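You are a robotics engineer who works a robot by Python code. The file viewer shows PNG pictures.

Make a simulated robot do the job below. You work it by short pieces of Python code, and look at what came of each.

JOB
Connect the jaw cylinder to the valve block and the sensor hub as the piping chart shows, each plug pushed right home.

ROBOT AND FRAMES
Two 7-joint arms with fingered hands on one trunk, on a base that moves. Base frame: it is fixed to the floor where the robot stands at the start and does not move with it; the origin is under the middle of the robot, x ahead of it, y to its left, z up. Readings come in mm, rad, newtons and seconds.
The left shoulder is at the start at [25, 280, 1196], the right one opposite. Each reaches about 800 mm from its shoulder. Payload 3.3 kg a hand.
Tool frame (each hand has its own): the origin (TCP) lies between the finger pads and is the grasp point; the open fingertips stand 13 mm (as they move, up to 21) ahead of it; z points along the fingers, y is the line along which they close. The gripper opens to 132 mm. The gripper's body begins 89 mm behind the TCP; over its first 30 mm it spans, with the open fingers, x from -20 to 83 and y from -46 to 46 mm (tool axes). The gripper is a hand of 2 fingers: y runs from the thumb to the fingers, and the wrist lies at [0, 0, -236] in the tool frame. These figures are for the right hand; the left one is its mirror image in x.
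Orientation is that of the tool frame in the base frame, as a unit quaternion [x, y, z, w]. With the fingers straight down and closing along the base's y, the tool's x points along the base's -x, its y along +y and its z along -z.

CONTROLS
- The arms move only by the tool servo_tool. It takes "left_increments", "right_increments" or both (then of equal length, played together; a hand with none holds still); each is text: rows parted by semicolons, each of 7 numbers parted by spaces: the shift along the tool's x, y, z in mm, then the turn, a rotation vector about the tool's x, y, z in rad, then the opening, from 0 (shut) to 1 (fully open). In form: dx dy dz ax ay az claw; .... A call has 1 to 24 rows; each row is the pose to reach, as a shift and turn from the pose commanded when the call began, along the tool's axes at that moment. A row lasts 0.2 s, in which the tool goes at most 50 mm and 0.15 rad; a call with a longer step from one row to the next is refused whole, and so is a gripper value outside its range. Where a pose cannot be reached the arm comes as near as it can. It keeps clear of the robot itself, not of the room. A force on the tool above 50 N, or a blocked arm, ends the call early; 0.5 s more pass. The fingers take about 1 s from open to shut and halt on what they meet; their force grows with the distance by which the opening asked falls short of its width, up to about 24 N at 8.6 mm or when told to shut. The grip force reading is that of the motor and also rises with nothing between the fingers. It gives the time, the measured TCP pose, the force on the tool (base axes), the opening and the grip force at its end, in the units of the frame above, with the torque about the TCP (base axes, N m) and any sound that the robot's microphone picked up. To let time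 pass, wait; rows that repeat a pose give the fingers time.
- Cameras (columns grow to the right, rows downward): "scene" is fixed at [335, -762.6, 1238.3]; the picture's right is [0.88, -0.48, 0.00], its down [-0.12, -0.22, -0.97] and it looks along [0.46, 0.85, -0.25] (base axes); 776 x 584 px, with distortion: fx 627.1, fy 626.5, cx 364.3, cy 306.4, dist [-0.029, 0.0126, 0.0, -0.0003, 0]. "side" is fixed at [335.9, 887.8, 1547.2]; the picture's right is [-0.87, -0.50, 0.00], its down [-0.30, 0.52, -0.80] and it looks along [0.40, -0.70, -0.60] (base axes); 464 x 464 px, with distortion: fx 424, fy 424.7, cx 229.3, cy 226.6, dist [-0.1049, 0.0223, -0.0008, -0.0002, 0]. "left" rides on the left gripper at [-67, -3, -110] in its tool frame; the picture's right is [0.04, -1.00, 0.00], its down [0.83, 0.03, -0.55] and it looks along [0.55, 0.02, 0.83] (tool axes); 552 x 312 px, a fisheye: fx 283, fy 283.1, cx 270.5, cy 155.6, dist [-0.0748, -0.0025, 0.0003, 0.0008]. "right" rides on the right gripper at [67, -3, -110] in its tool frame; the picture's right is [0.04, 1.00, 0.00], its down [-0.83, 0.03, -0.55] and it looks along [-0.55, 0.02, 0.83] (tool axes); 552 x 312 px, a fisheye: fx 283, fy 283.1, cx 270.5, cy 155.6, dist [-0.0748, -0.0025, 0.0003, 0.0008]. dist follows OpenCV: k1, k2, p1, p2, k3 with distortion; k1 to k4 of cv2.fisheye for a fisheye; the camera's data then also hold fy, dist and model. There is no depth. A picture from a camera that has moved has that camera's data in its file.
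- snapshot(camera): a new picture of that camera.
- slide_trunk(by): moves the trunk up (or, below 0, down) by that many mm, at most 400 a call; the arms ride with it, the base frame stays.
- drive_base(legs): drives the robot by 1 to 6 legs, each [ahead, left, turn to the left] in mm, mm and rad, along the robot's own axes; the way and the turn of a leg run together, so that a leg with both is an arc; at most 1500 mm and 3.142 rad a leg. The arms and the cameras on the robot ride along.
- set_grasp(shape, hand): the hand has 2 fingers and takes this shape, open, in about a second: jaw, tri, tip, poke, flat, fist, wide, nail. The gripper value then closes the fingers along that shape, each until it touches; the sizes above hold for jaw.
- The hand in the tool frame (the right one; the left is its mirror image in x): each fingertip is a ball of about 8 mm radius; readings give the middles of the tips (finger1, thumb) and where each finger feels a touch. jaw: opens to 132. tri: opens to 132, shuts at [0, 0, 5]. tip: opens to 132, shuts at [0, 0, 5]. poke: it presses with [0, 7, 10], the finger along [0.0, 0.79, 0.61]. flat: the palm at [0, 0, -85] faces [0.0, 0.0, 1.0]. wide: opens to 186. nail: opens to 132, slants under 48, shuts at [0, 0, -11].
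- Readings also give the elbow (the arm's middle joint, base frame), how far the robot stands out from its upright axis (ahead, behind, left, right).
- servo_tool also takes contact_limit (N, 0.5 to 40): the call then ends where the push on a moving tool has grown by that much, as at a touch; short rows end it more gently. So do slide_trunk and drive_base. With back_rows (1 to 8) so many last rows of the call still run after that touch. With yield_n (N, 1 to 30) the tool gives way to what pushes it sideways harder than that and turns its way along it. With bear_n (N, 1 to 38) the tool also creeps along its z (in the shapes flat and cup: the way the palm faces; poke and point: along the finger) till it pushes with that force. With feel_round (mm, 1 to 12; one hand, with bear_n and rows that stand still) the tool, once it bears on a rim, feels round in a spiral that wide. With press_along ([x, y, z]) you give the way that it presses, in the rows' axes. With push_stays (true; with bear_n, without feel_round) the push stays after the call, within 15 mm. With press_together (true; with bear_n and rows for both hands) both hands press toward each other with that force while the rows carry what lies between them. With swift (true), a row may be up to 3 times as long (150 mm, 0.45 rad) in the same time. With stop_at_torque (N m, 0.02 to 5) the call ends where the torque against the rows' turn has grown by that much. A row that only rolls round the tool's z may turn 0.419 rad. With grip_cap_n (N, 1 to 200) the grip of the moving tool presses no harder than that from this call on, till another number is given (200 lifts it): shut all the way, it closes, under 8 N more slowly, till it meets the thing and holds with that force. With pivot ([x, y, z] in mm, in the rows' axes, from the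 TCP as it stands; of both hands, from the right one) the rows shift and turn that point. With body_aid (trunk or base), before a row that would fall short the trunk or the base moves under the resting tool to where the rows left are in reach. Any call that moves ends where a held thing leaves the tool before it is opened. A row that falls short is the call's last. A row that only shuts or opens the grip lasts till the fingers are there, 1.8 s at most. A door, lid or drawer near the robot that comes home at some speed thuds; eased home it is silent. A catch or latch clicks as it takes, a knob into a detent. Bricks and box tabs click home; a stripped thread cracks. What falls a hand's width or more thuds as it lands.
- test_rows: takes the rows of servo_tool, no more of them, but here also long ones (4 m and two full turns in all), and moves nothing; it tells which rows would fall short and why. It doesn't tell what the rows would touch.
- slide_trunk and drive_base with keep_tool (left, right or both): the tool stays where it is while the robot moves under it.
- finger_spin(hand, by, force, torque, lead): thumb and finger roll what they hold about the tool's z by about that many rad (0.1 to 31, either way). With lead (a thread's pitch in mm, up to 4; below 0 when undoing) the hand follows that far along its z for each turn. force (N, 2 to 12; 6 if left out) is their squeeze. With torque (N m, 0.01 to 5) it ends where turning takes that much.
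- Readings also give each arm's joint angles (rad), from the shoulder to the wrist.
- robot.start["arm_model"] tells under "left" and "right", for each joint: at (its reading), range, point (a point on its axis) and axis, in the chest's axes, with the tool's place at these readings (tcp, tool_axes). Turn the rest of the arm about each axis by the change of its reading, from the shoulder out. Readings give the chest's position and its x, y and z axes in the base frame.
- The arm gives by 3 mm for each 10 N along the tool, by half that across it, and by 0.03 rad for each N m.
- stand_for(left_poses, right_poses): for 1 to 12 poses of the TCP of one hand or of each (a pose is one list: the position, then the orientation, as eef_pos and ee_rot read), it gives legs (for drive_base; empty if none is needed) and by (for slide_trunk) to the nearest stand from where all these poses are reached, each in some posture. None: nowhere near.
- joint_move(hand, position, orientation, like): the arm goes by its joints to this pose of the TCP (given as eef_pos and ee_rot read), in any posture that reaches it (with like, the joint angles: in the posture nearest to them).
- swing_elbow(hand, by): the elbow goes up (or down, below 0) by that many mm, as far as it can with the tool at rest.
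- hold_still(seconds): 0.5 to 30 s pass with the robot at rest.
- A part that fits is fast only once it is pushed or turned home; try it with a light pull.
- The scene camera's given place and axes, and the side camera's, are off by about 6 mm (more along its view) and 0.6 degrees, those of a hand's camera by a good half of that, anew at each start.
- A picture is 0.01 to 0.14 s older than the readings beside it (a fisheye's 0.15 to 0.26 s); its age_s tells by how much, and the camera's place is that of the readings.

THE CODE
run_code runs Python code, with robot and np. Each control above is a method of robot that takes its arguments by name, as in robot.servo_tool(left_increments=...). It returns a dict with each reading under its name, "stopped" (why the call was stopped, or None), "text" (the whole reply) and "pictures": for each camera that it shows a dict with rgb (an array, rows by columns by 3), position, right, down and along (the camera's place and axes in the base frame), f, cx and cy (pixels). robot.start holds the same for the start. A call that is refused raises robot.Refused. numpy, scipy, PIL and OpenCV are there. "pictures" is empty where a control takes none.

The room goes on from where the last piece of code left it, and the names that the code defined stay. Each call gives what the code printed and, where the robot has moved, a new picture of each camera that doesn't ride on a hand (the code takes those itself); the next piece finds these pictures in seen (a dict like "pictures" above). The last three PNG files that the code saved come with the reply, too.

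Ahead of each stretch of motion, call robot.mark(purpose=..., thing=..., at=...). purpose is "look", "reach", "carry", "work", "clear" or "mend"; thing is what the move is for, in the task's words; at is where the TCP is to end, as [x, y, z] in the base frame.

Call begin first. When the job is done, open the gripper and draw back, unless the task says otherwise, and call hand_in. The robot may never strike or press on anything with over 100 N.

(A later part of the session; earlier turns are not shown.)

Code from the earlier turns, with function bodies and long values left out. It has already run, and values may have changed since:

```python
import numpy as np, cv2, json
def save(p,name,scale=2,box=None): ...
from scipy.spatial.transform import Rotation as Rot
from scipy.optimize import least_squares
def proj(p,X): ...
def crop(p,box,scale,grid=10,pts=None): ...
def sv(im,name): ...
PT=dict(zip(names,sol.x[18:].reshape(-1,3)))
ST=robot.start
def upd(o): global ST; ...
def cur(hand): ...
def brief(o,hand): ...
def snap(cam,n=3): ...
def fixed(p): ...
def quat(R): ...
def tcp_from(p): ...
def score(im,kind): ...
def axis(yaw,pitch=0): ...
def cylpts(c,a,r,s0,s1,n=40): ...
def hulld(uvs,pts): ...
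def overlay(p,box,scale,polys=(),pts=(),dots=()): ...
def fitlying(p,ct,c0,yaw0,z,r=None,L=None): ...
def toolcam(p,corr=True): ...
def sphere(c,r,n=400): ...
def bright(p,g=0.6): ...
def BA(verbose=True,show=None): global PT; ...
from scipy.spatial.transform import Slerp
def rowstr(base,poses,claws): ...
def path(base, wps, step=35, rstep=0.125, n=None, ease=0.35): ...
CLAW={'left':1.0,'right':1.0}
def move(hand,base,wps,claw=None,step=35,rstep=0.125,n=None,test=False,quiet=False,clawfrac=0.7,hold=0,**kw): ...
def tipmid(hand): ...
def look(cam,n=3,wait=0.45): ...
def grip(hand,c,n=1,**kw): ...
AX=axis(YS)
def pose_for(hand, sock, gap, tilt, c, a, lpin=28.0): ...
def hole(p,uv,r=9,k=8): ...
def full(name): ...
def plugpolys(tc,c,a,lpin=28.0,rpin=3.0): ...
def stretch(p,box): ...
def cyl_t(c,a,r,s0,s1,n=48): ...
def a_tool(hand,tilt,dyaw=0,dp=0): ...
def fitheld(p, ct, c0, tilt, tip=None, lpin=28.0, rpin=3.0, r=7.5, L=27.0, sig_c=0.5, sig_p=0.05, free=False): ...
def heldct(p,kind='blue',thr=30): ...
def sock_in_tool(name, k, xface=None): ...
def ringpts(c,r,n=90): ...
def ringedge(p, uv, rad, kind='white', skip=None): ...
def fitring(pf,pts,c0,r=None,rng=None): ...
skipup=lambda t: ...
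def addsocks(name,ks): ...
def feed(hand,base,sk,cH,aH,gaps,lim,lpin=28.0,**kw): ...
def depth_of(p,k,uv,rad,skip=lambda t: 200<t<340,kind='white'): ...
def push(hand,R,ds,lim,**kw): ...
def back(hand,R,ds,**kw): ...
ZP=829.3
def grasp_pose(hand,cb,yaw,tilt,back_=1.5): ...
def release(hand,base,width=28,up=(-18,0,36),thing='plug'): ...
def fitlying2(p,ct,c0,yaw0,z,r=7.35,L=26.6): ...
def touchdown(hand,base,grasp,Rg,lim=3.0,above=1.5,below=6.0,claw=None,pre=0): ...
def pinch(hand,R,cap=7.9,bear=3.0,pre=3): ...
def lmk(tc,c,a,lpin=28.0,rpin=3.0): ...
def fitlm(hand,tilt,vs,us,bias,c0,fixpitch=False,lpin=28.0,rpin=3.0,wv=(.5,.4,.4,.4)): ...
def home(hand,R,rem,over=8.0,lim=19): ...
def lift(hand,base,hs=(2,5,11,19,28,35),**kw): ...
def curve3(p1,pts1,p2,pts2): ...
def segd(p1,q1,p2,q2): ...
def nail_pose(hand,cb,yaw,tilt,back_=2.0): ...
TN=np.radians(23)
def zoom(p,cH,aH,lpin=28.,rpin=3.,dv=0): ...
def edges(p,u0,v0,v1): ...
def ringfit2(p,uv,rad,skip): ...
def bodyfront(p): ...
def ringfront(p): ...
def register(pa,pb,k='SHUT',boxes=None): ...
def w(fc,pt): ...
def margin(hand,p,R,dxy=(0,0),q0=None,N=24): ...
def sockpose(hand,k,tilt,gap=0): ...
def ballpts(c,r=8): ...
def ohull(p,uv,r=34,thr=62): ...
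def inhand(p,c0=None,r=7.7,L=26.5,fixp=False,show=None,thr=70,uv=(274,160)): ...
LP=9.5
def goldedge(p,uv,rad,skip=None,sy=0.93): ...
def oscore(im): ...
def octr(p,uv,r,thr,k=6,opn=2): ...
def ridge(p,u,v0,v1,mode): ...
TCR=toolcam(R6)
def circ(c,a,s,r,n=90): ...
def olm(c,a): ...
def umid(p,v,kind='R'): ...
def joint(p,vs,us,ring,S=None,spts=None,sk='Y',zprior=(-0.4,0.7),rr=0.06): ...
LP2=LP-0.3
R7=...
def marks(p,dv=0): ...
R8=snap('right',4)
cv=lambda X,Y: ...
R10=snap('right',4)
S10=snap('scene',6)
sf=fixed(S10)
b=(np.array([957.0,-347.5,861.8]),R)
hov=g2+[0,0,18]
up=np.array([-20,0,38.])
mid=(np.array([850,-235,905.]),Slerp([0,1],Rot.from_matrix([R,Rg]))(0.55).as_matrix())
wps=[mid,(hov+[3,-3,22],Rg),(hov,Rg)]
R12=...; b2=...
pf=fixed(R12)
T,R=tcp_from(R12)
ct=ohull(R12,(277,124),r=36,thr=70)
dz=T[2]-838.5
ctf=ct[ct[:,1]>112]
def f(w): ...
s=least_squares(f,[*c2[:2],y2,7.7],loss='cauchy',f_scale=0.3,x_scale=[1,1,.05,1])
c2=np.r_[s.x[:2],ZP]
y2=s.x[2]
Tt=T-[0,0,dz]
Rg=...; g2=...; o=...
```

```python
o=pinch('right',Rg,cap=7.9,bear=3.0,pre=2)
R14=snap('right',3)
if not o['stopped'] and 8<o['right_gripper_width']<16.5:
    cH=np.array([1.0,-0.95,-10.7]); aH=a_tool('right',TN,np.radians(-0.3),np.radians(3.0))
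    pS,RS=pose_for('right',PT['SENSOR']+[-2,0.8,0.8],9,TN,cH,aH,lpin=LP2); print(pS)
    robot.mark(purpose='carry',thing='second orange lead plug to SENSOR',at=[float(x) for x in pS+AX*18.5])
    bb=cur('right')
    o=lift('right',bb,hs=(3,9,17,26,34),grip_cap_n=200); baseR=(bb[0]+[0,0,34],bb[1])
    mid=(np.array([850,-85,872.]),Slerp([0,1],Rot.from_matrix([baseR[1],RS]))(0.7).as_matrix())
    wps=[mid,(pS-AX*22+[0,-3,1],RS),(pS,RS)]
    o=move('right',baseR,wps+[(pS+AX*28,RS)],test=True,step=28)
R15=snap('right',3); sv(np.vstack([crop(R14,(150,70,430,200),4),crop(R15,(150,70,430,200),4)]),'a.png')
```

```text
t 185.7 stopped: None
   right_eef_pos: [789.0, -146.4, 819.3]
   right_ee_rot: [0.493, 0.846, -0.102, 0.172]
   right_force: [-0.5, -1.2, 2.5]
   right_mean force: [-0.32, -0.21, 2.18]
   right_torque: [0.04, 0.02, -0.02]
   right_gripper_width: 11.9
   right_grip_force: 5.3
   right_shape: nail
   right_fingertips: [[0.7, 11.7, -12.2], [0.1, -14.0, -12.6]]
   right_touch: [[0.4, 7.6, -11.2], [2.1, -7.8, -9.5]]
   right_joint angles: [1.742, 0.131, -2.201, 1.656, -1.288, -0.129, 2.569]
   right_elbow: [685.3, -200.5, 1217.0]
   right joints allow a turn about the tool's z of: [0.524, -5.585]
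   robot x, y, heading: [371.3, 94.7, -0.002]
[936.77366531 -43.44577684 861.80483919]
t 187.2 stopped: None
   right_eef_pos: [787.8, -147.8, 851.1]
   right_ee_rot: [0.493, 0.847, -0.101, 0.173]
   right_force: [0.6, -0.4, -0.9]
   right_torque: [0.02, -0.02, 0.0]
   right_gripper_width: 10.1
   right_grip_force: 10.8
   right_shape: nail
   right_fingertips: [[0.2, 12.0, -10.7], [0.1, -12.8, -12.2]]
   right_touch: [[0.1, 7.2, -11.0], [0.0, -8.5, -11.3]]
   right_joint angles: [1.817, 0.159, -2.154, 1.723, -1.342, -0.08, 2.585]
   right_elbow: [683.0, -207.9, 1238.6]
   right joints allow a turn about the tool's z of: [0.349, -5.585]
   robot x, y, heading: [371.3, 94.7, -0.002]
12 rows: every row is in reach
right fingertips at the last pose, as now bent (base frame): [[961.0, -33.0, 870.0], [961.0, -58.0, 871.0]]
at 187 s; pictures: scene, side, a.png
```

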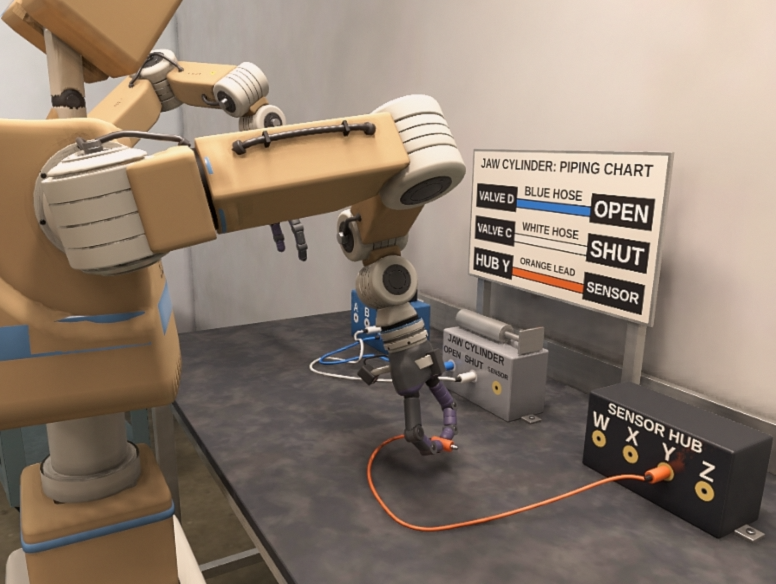

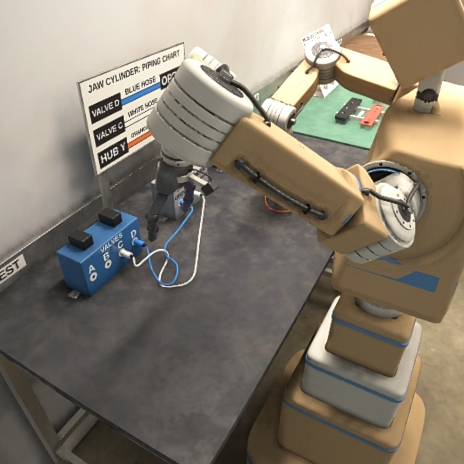

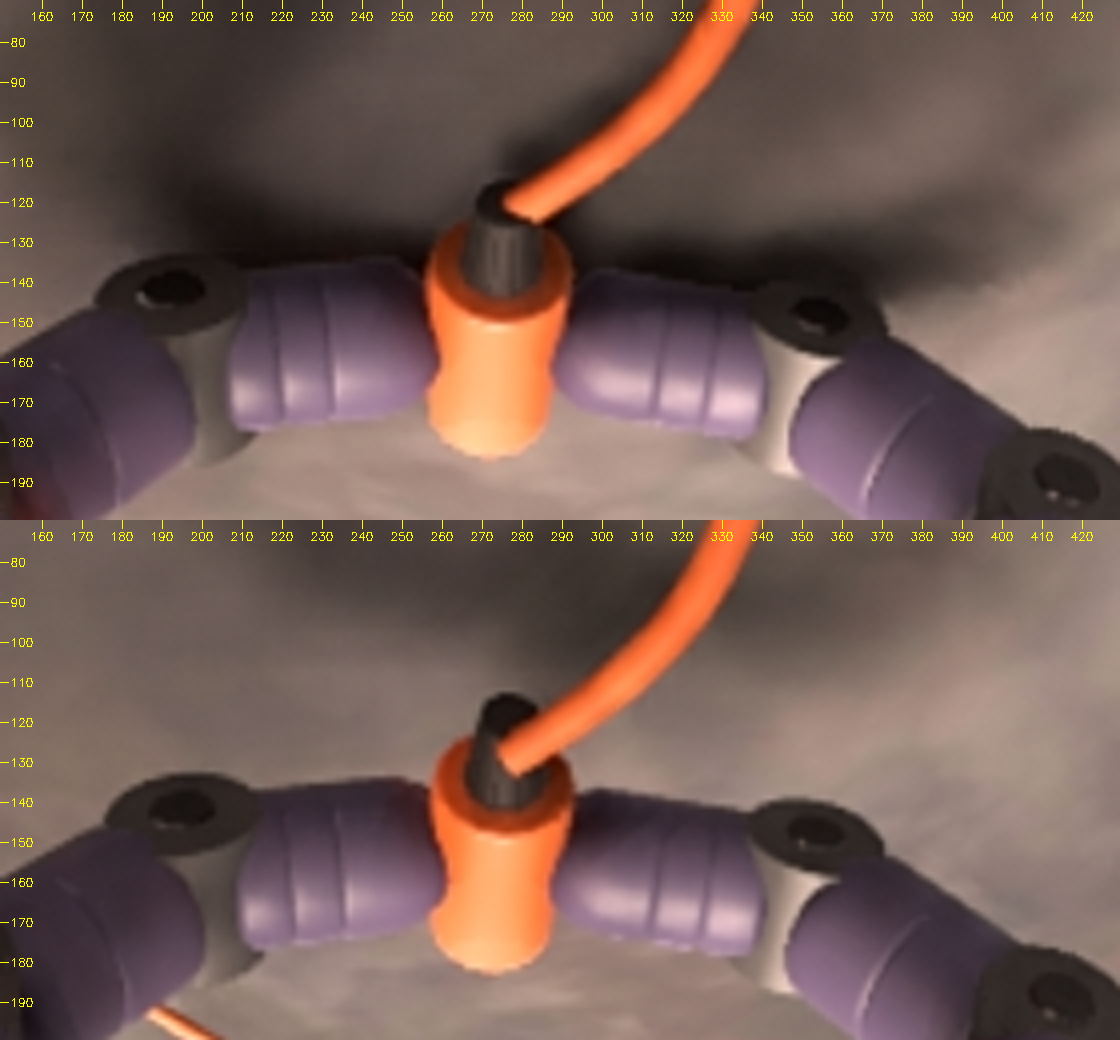

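```python
o=move('right',baseR,wps,step=28,hold=2); baseR=(pS,RS)
R16=snap('right',4); S16=snap('scene',6); save(R16,'c.png',2.0)
hyS=proj(sf,PT['SENSOR'])[0]; hS,_=hole(S10,hyS,r=4); print(hyS,hS)
sv(crop(R16,(245,100,305,220),8),'a.png'); sv(overlay(S16,(460,368,510,408),20,pts=[hS]),'b.png')
```

```text
13 rows
t 189.8 stopped: None
   right_eef_pos: [937.4, -44.9, 859.8]
   right_ee_rot: [-0.006, 0.985, 0.003, 0.171]
   right_force: [-0.5, -0.7, 0.0]
   right_mean force: [0.05, -0.45, -0.38]
   right_torque: [-0.02, 0.02, -0.02]
   right_gripper_width: 9.1
   right_grip_force: 11.2
   right_shape: nail
   right_fingertips: [[0.2, 12.0, -10.7], [0.1, -12.8, -12.2]]
   right_touch: [[-0.8, 6.7, -10.3], [-0.5, -7.5, -10.7]]
   right_joint angles: [1.782, 0.026, -2.225, 1.103, -0.895, 0.126, 1.164]
   right_elbow: [687.6, -171.3, 1225.2]
   right joints allow a turn about the tool's z of: [5.061, -4.363]
   robot x, y, heading: [371.3, 94.7, -0.002]
[496.06935596 387.29492767] (496.02, 387.4)
at 190 s; pictures: scene, side, c.png, a.png, b.png
```

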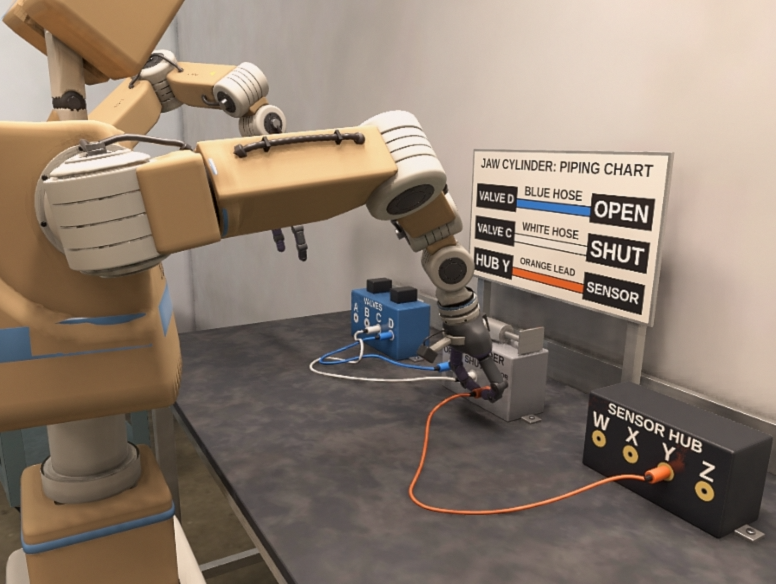

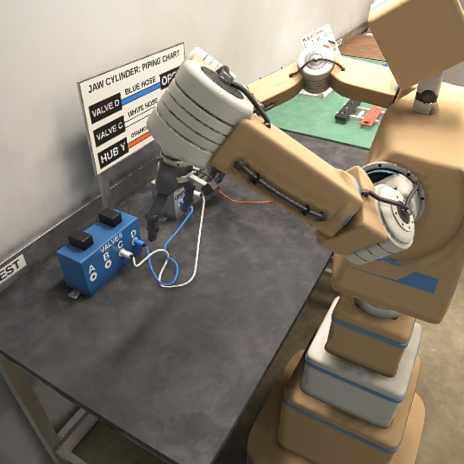

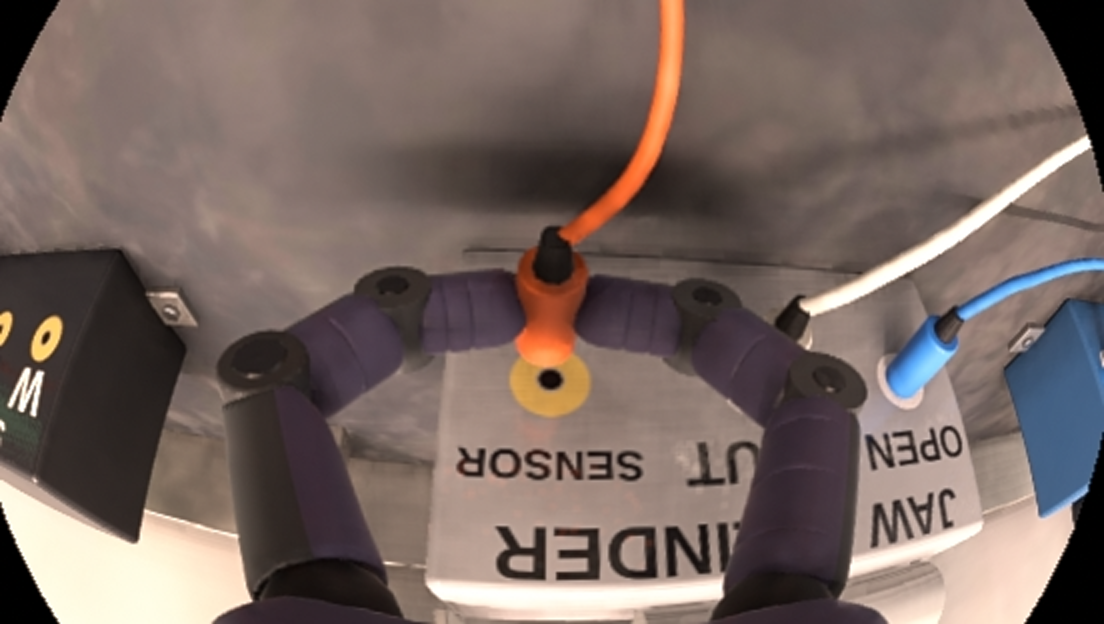

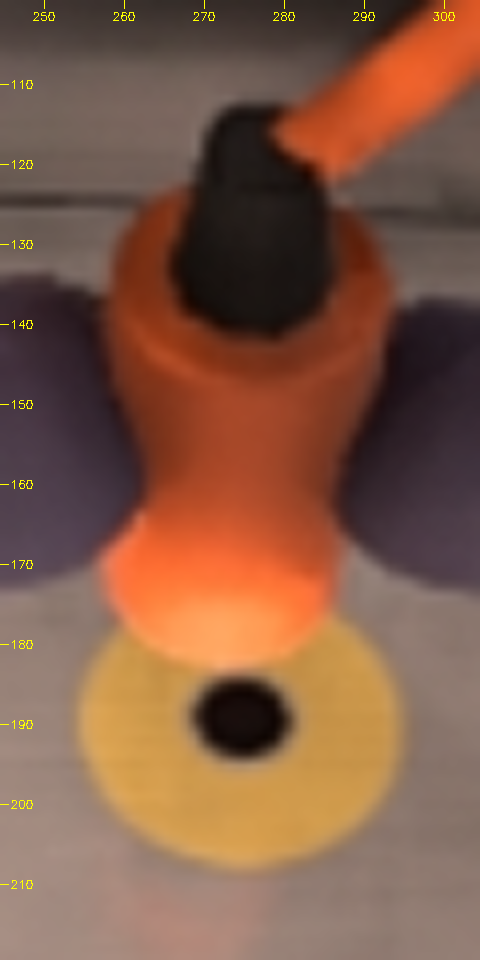

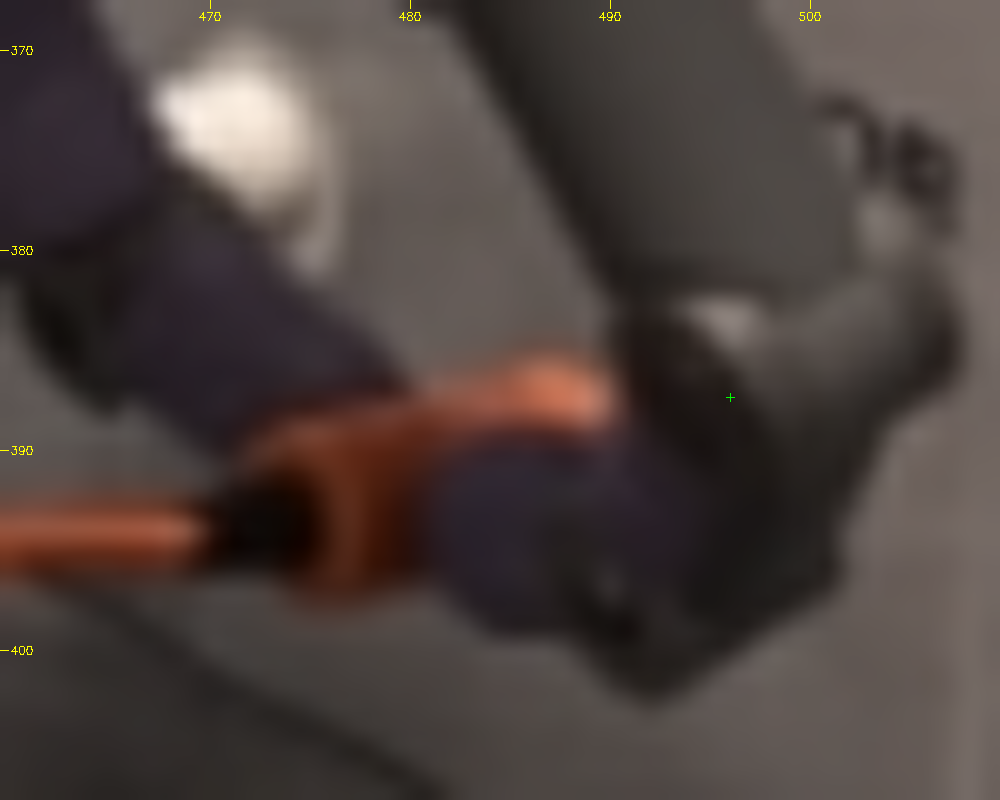

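```python
def goldedge2(p,uv,rad,skip=None,sy=0.9):
    w=p['rgb'].astype(np.float32); s=w[...,0]; out=[]
    for t in np.linspace(0,2*np.pi,72,endpoint=False):
        if skip is not None and skip(np.degrees(t)): continue
        d=np.array([np.cos(t),np.sin(t)*sy]); rr=np.arange(rad-4,rad+4,0.1); P=(np.array(uv)+np.outer(rr,d)).astype(np.float32)
        v=cv2.remap(s,P[:,0][None],P[:,1][None],cv2.INTER_CUBIC)[0]; a,b=v[:8].mean(),v[-8:].mean()
        if a-b<20: continue
        i=np.argmax(v<(a+b)/2); out.append(P[i]-d*0.05)
    return np.array(out,float)
print('R14',marks(R14,3.5))
vs=marks(R16,2.5); print(vs,umid(R16,137),umid(R16,170),hole(R16,(274.7,189.3)))
pts16=goldedge2(R16,(274.7,189.8),20.3,skip=lambda t:212<t<328)
vs[2]=np.nan; us=np.array([275.7,272.0])
cv=lambda X,Y:(460+X/20-.5,368+Y/20-.5)
spts16=np.array([cv(*q) for q in [(280,428),(350,410),(450,385),(545,358),(595,375),(238,465),(290,595),(335,610),(400,595)]])
offs=np.array(hS)-hyS
joint(R16,vs,us,pts16,sk='SENSOR'); cH,aH,sk=joint(R16,vs,us,pts16,S16,spts16,sk='SENSOR')
T,R=tcp_from(R16); cw=PT['SENSOR']+(T+R@cH-sk); print(T,sk)
sv(overlay(S16,(460,368,510,408),20,[proj(sf,cylpts(cw,R@aH,7.4,-13.6,13.6))],dots=spts16,pts=[hS]),'b.png')
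sv(overlay(R16,(245,100,305,220),8,[proj(fixed(R16),ringpts(sk,11)),proj(TCR,cylpts(cH,aH,7.4,-13.6,13.6)),proj(TCR,cylpts(cH,aH,2,13.6,23.2))],dots=pts16),'a.png')
```

```text
R14 [114.25       144.6000061  151.44999695 184.        ]
[112.59999847 141.94999695 150.3500061  184.        ] (277.1000061035156, 39.0) (274.54998779296875, 34.899993896484375) ((274.8, 189.3), array([10.15, 12.17]))
c [ -0.51  -1.23 -10.46] ang [-0.52  2.88] world yaw/pitch [-0.44 -0.14] tip->hole gap/left/up [ 9.72  2.48 -0.29] r [11.   7.4] res [-1.1  1.2  0.   0.1  0.  -0.  -1. ]
c [-0.91 -1.21 -9.94] ang [-0.52  3.32] world yaw/pitch [-0.43  0.3 ] tip->hole gap/left/up [8.67 2.43 0.16] r [10.98  7.4 ] res [-0.9  1.   0.   0.2 -0.1 -0.  -1.5]
[934.00966579 -45.45834117 861.23149424] [963.3234029  -44.13355755 871.15785319]
at 190 s; pictures: b.png, a.png
```

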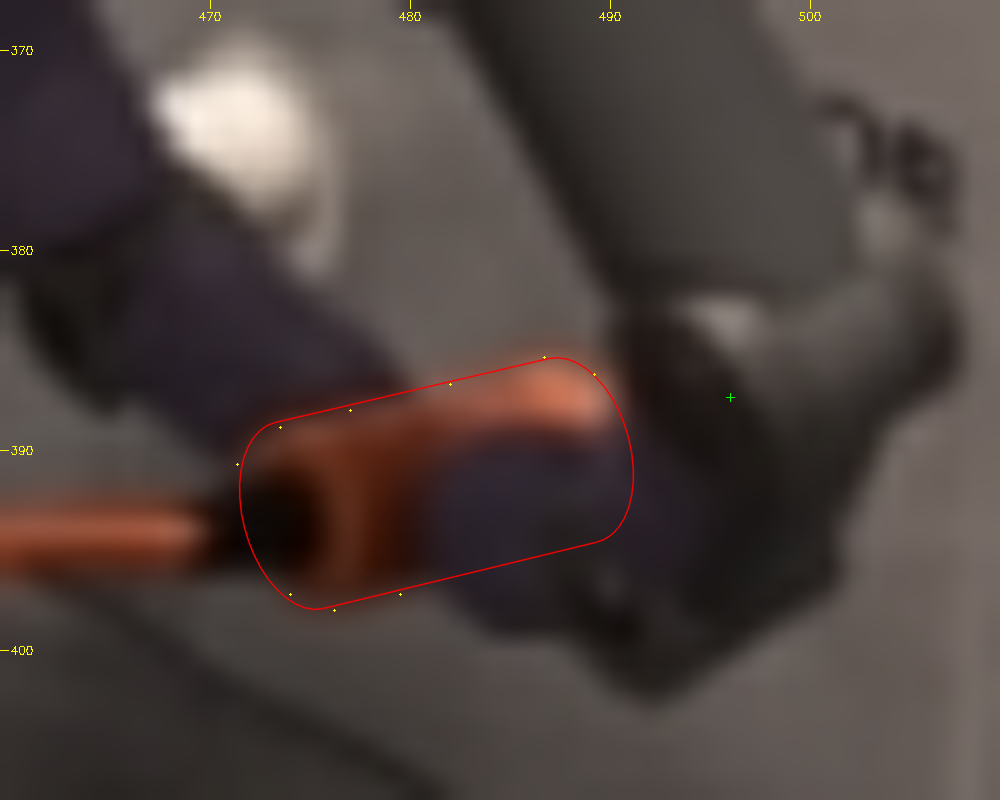

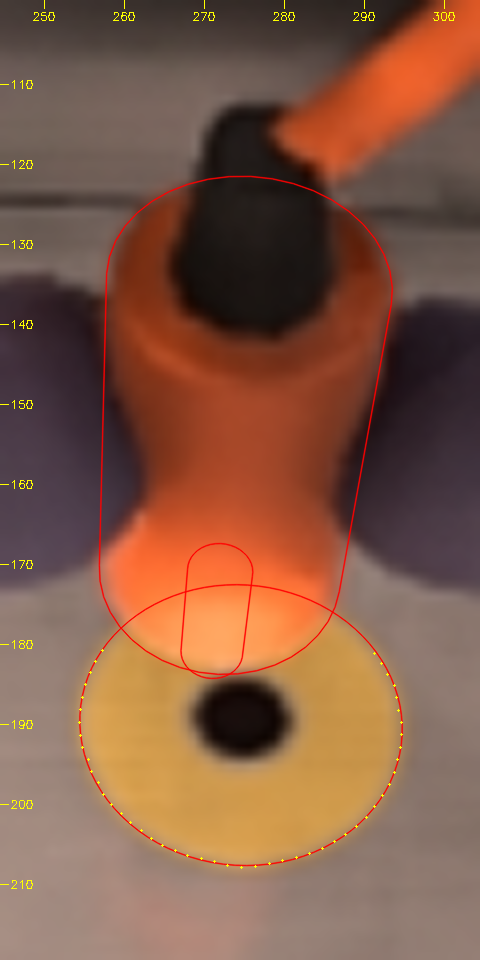

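```python
p1,R1_=pose_for('right',sk-[0,0.15,0.15],2.3,TN,cH,aH,lpin=LP2); print(p1,T)
o=move('right',(T,R),[(p1-AX*3,R1_),(p1,R1_)],step=6,n=2,hold=2,contact_limit=3.5); baseR=(p1,R1_)
R17=snap('right',4); S17=snap('scene',6)
sv(np.hstack([crop(R17,(245,100,305,220),8),crop(R7,(245,100,305,220),8)]),'a.png'); sv(overlay(S17,(460,368,510,408),20,pts=[hS]),'b.png')
```

```text
[940.2925466  -43.29914982 861.34289313] [934.00966579 -45.45834117 861.23149424]
4 rows
t 191.7 stopped: None
   right_eef_pos: [943.9, -44.4, 860.3]
   right_ee_rot: [-0.012, 0.985, -0.002, 0.17]
   right_force: [0.7, -0.1, -0.1]
   right_mean force: [0.14, -0.2, -0.47]
   right_torque: [0.01, -0.01, 0.0]
   right_gripper_width: 9.1
   right_grip_force: 10.6
   right_shape: nail
   right_fingertips: [[0.2, 12.0, -10.7], [0.1, -12.8, -12.2]]
   right_touch: [[0.2, 6.8, -9.6], [-0.3, -8.2, -11.3]]
   right_joint angles: [1.77, -0.007, -2.241, 1.03, -0.897, 0.166, 1.131]
   right_elbow: [684.6, -160.1, 1217.0]
   right joints allow a turn about the tool's z of: [5.061, -4.363]
   robot x, y, heading: [371.3, 94.7, -0.002]
at 192 s; pictures: scene, side, a.png, b.png
```

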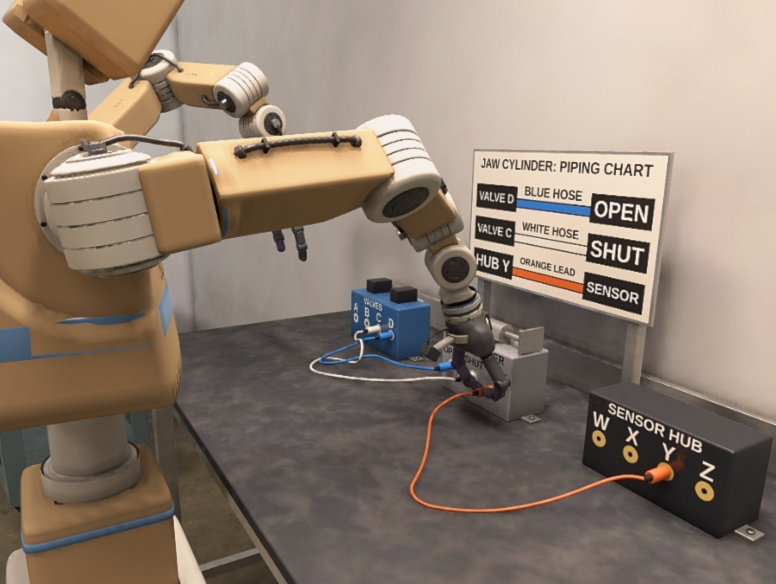

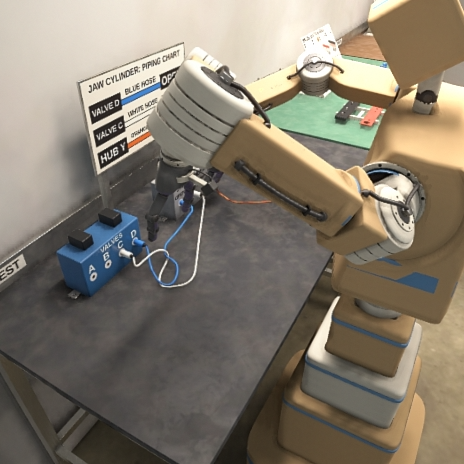

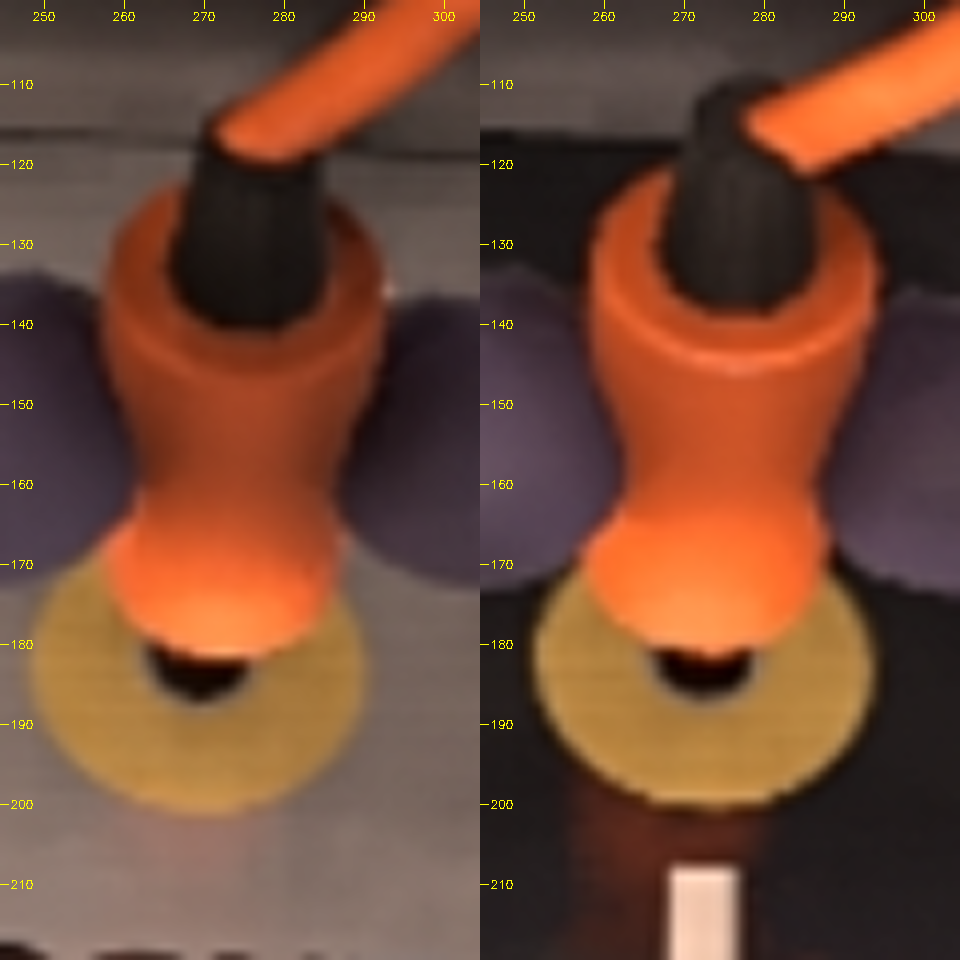

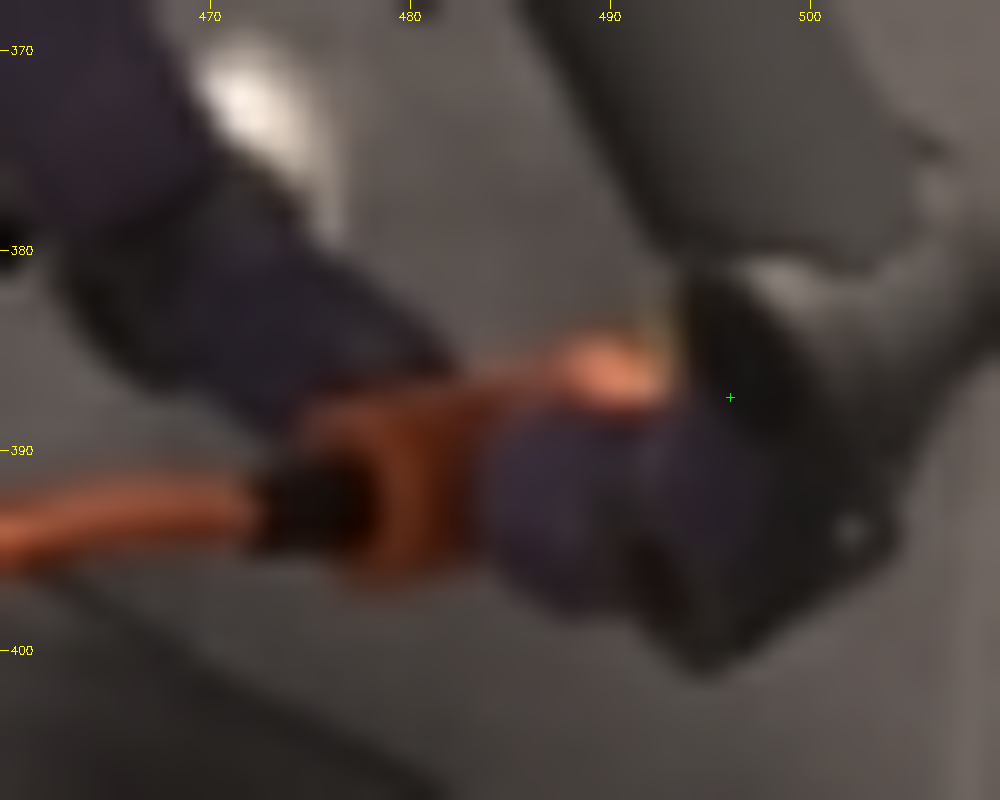

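```python
o=upd(robot.hold_still(seconds=0.5)); print(o['right_eef_pos'],o.get('right_mean force'))
R18=snap('right',4); S18=snap('scene',6)
sv(np.hstack([crop(R17,(245,100,305,220),8),crop(R18,(245,100,305,220),8)]),'a.png'); sv(overlay(S18,(460,368,510,408),20,pts=[hS]),'b.png')
print(marks(R18,2.5))
```

```text
[944.0, -44.3, 860.5] [0.09, 0.07, 0.19]
[111.55000305 140.8500061  149.1000061  181.80000305]
at 192 s; pictures: scene, side, a.png, b.png
```

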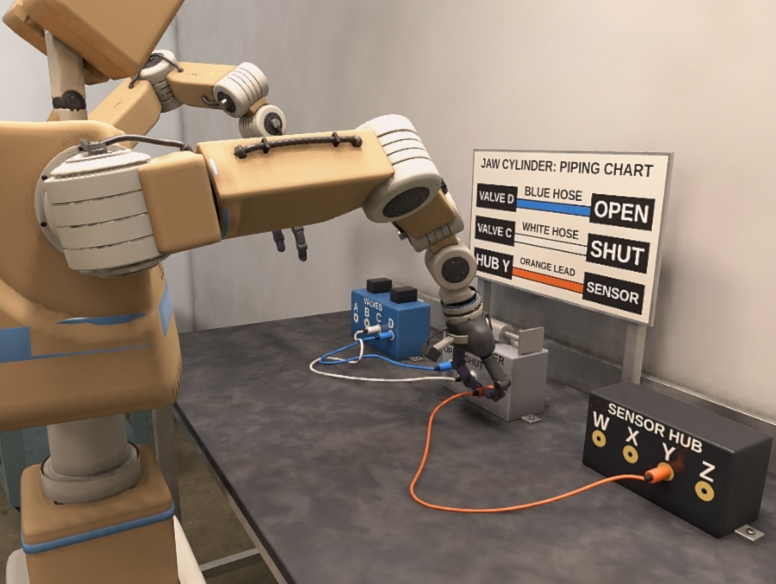

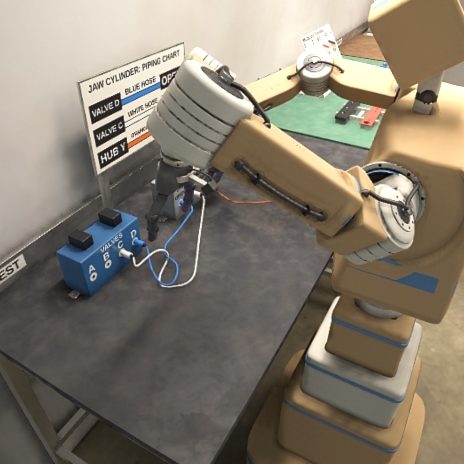

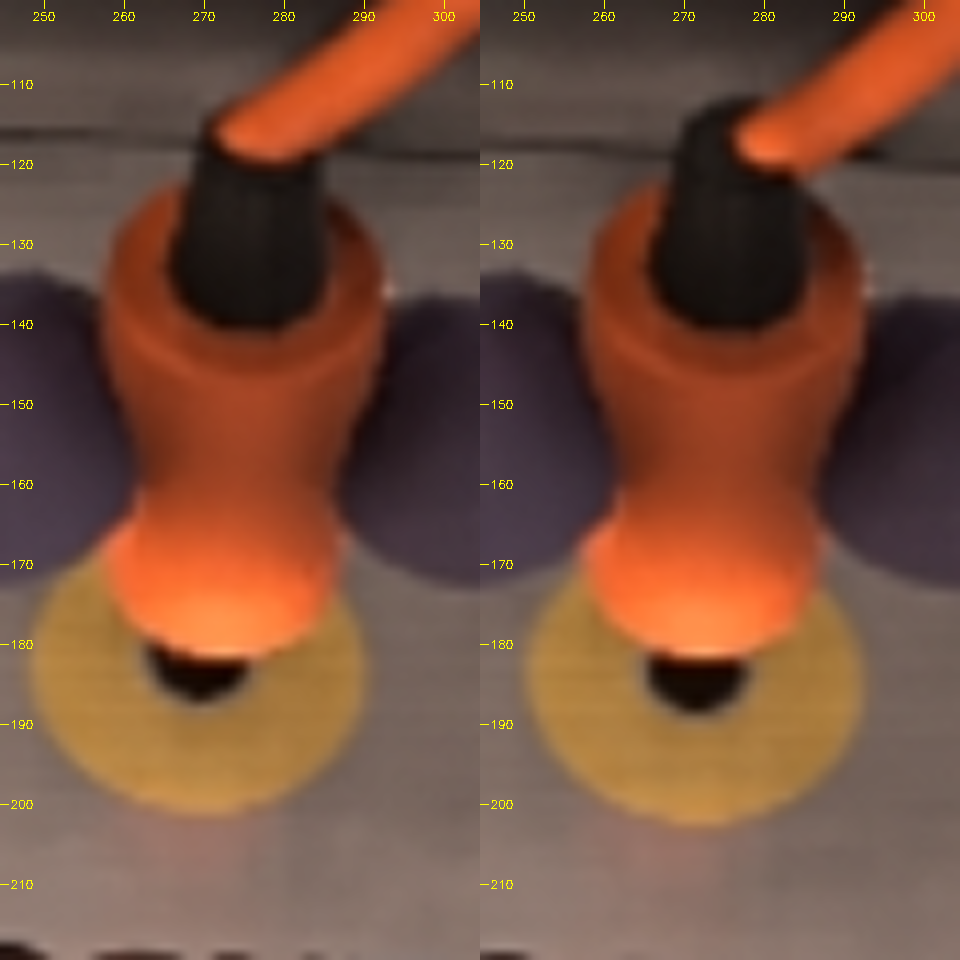

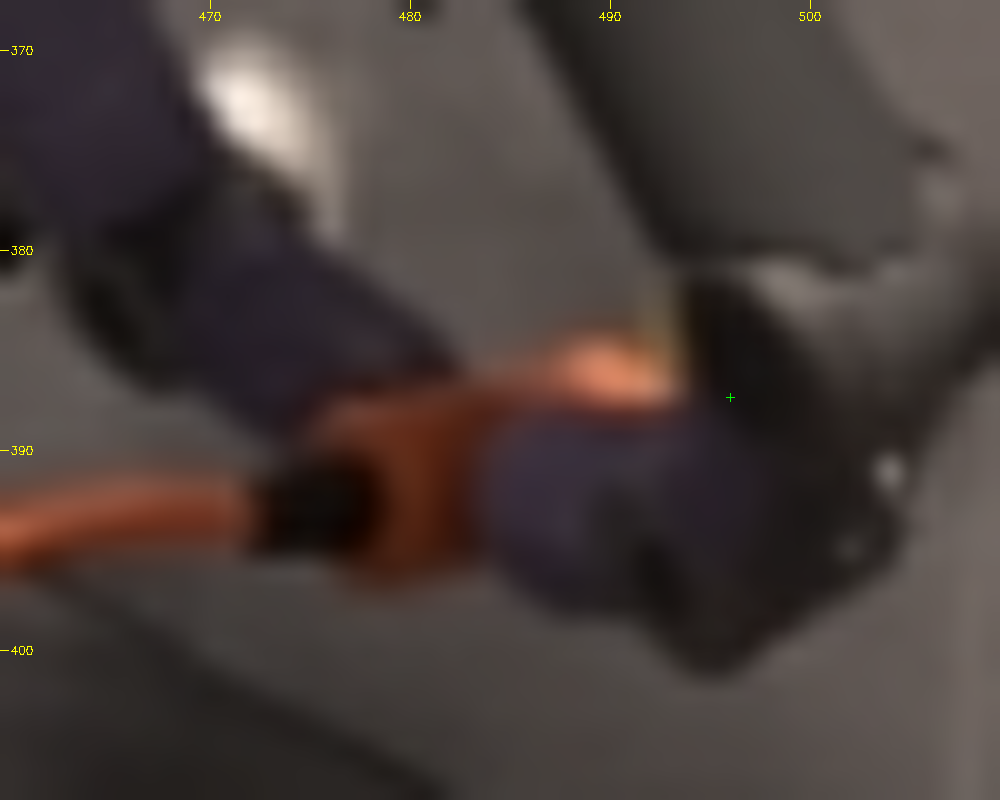

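```python
vs=marks(R18,2.5); vs[2]=np.nan; vs[3]=181.9; us=np.array([275.4,272.0])
pts18=goldedge2(R18,(271.5,183.8),21,skip=lambda t:205<t<335)
spts18=np.array([cv(*q) for q in [(335,405),(400,390),(500,365),(605,335),(650,352),(295,440),(340,578),(385,598),(450,582)]])
joint(R18,vs,us,pts18,sk='SENSOR'); cH,aH,sk=joint(R18,vs,us,pts18,S18,spts18,sk='SENSOR')
T,R=tcp_from(R18); cw=PT['SENSOR']+(T+R@cH-sk); print(T,sk)
sv(overlay(S18,(460,368,510,408),20,[proj(sf,cylpts(cw,R@aH,7.4,-13.6,13.6))],dots=spts18,pts=[hS]),'b.png')
sv(overlay(R18,(245,100,305,220),8,[proj(fixed(R18),ringpts(sk,11)),proj(TCR,cylpts(cH,aH,7.4,-13.6,13.6)),proj(TCR,cylpts(cH,aH,2,13.6,23.2))],dots=pts18),'a.png')
```

```text
c [  0.6   -1.36 -10.69] ang [-0.26  0.98] world yaw/pitch [ 0.38 -2.38] tip->hole gap/left/up [3.87 0.44 1.13] r [11.   7.4] res [-1.4  1.5  0.   0.1  0.  -0.  -1.2]
c [  0.03  -1.33 -10.01] ang [-0.25  1.75] world yaw/pitch [ 0.39 -1.61] tip->hole gap/left/up [2.29 0.37 1.69] r [10.97  7.65] res [-1.1  1.2  0.   0.8 -0.1 -0.  -1.8]
[942.68757312 -43.10223256 860.70439533] [964.79960249 -43.66356601 871.17247345]
at 192 s; pictures: b.png, a.png
```

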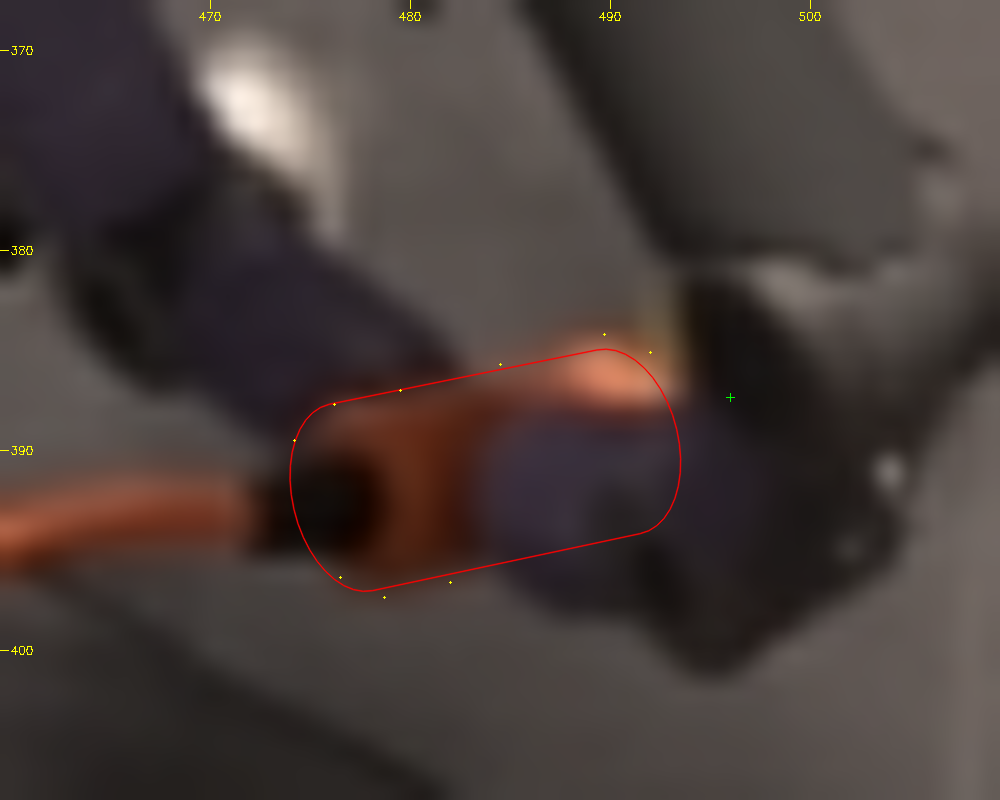

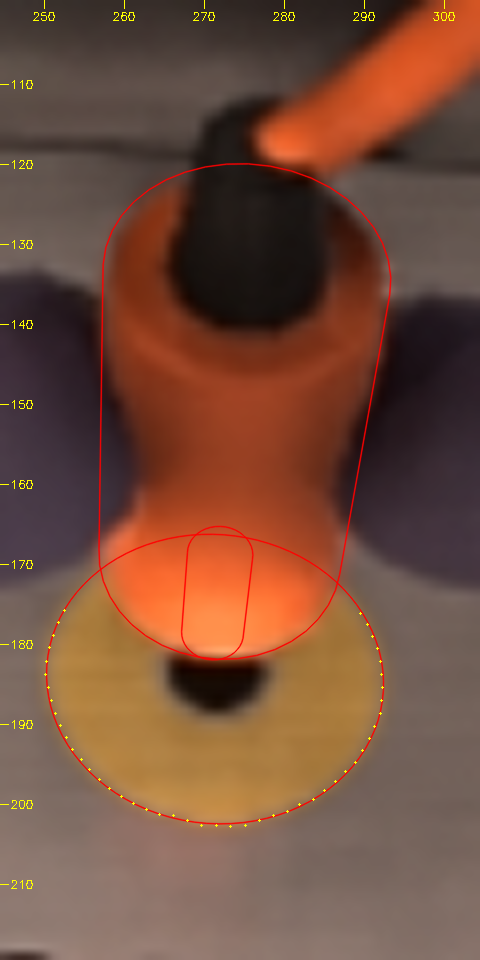

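```python
Yl=np.cross([0,0,1.],AX); tipw=T+R@(cH+aH*(13.7+LP)); sk2=tipw+AX*3.0+Yl*0.15+np.array([0,0,1.2])
_,Rf=pose_for('right',sk2,0,TN,cH,aH,lpin=LP2)
Rf=Slerp([0,1],Rot.from_matrix([R,Rf]))(0.9).as_matrix()
ps=[(sk2-AX*g-Rf@(cH+aH*(13.7+LP)),Rf) for g in [2.5,1.5,0.3,-1,-2.4,-3.8,-5.2,-6.6,-8,-9.5]]
robot.mark(purpose='work',thing='orange lead plug into SENSOR',at=[float(x) for x in ps[-1][0]])
o=upd(robot.servo_tool(right_increments=rowstr((T,R),ps,[0]*len(ps)),contact_limit=3.5)); brief(o,'right')
R19=snap('right',4); S19=snap('scene',6); print(tcp_from(R19)[0],T)
sv(np.hstack([crop(R19,(245,100,305,220),8),crop(R8,(245,100,305,220),8)]),'a.png'); sv(overlay(S19,(460,368,510,408),20,pts=[hS]),'b.png')
```

```text
t 194.0 stopped: stopped in row 6 (right hand): the force on the tool changed by as much as was asked; the commanded pose now lies on the row's line, as far along as the tool got
   right_eef_pos: [948.4, -42.9, 861.1]
   right_ee_rot: [-0.007, 0.983, 0.001, 0.185]
   right_force: [-0.8, 0.1, -0.5]
   right_torque: [0.0, 0.0, 0.01]
   right_gripper_width: 9.0
   right_grip_force: 18.4
   right_shape: nail
   right_fingertips: [[0.2, 12.0, -10.7], [0.1, -12.8, -12.2]]
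   right_touch: [[-1.5, 6.8, -9.0], [0.5, -7.7, -11.4]]
   right_joint angles: [1.768, 0.003, -2.232, 1.045, -0.887, 0.127, 1.143]
   right_elbow: [683.1, -162.1, 1221.7]
   right joints allow a turn about the tool's z of: [4.887, -4.363]
   robot x, y, heading: [371.3, 94.7, -0.002]
   stopped in row 6 (right hand): the force on the tool changed by as much as was asked; the commanded pose now lies on the row's line, as far along as the tool got
[946.42299299 -42.31767193 862.76464024] [942.68757312 -43.10223256 860.70439533]
at 194 s; pictures: scene, side, a.png, b.png
```

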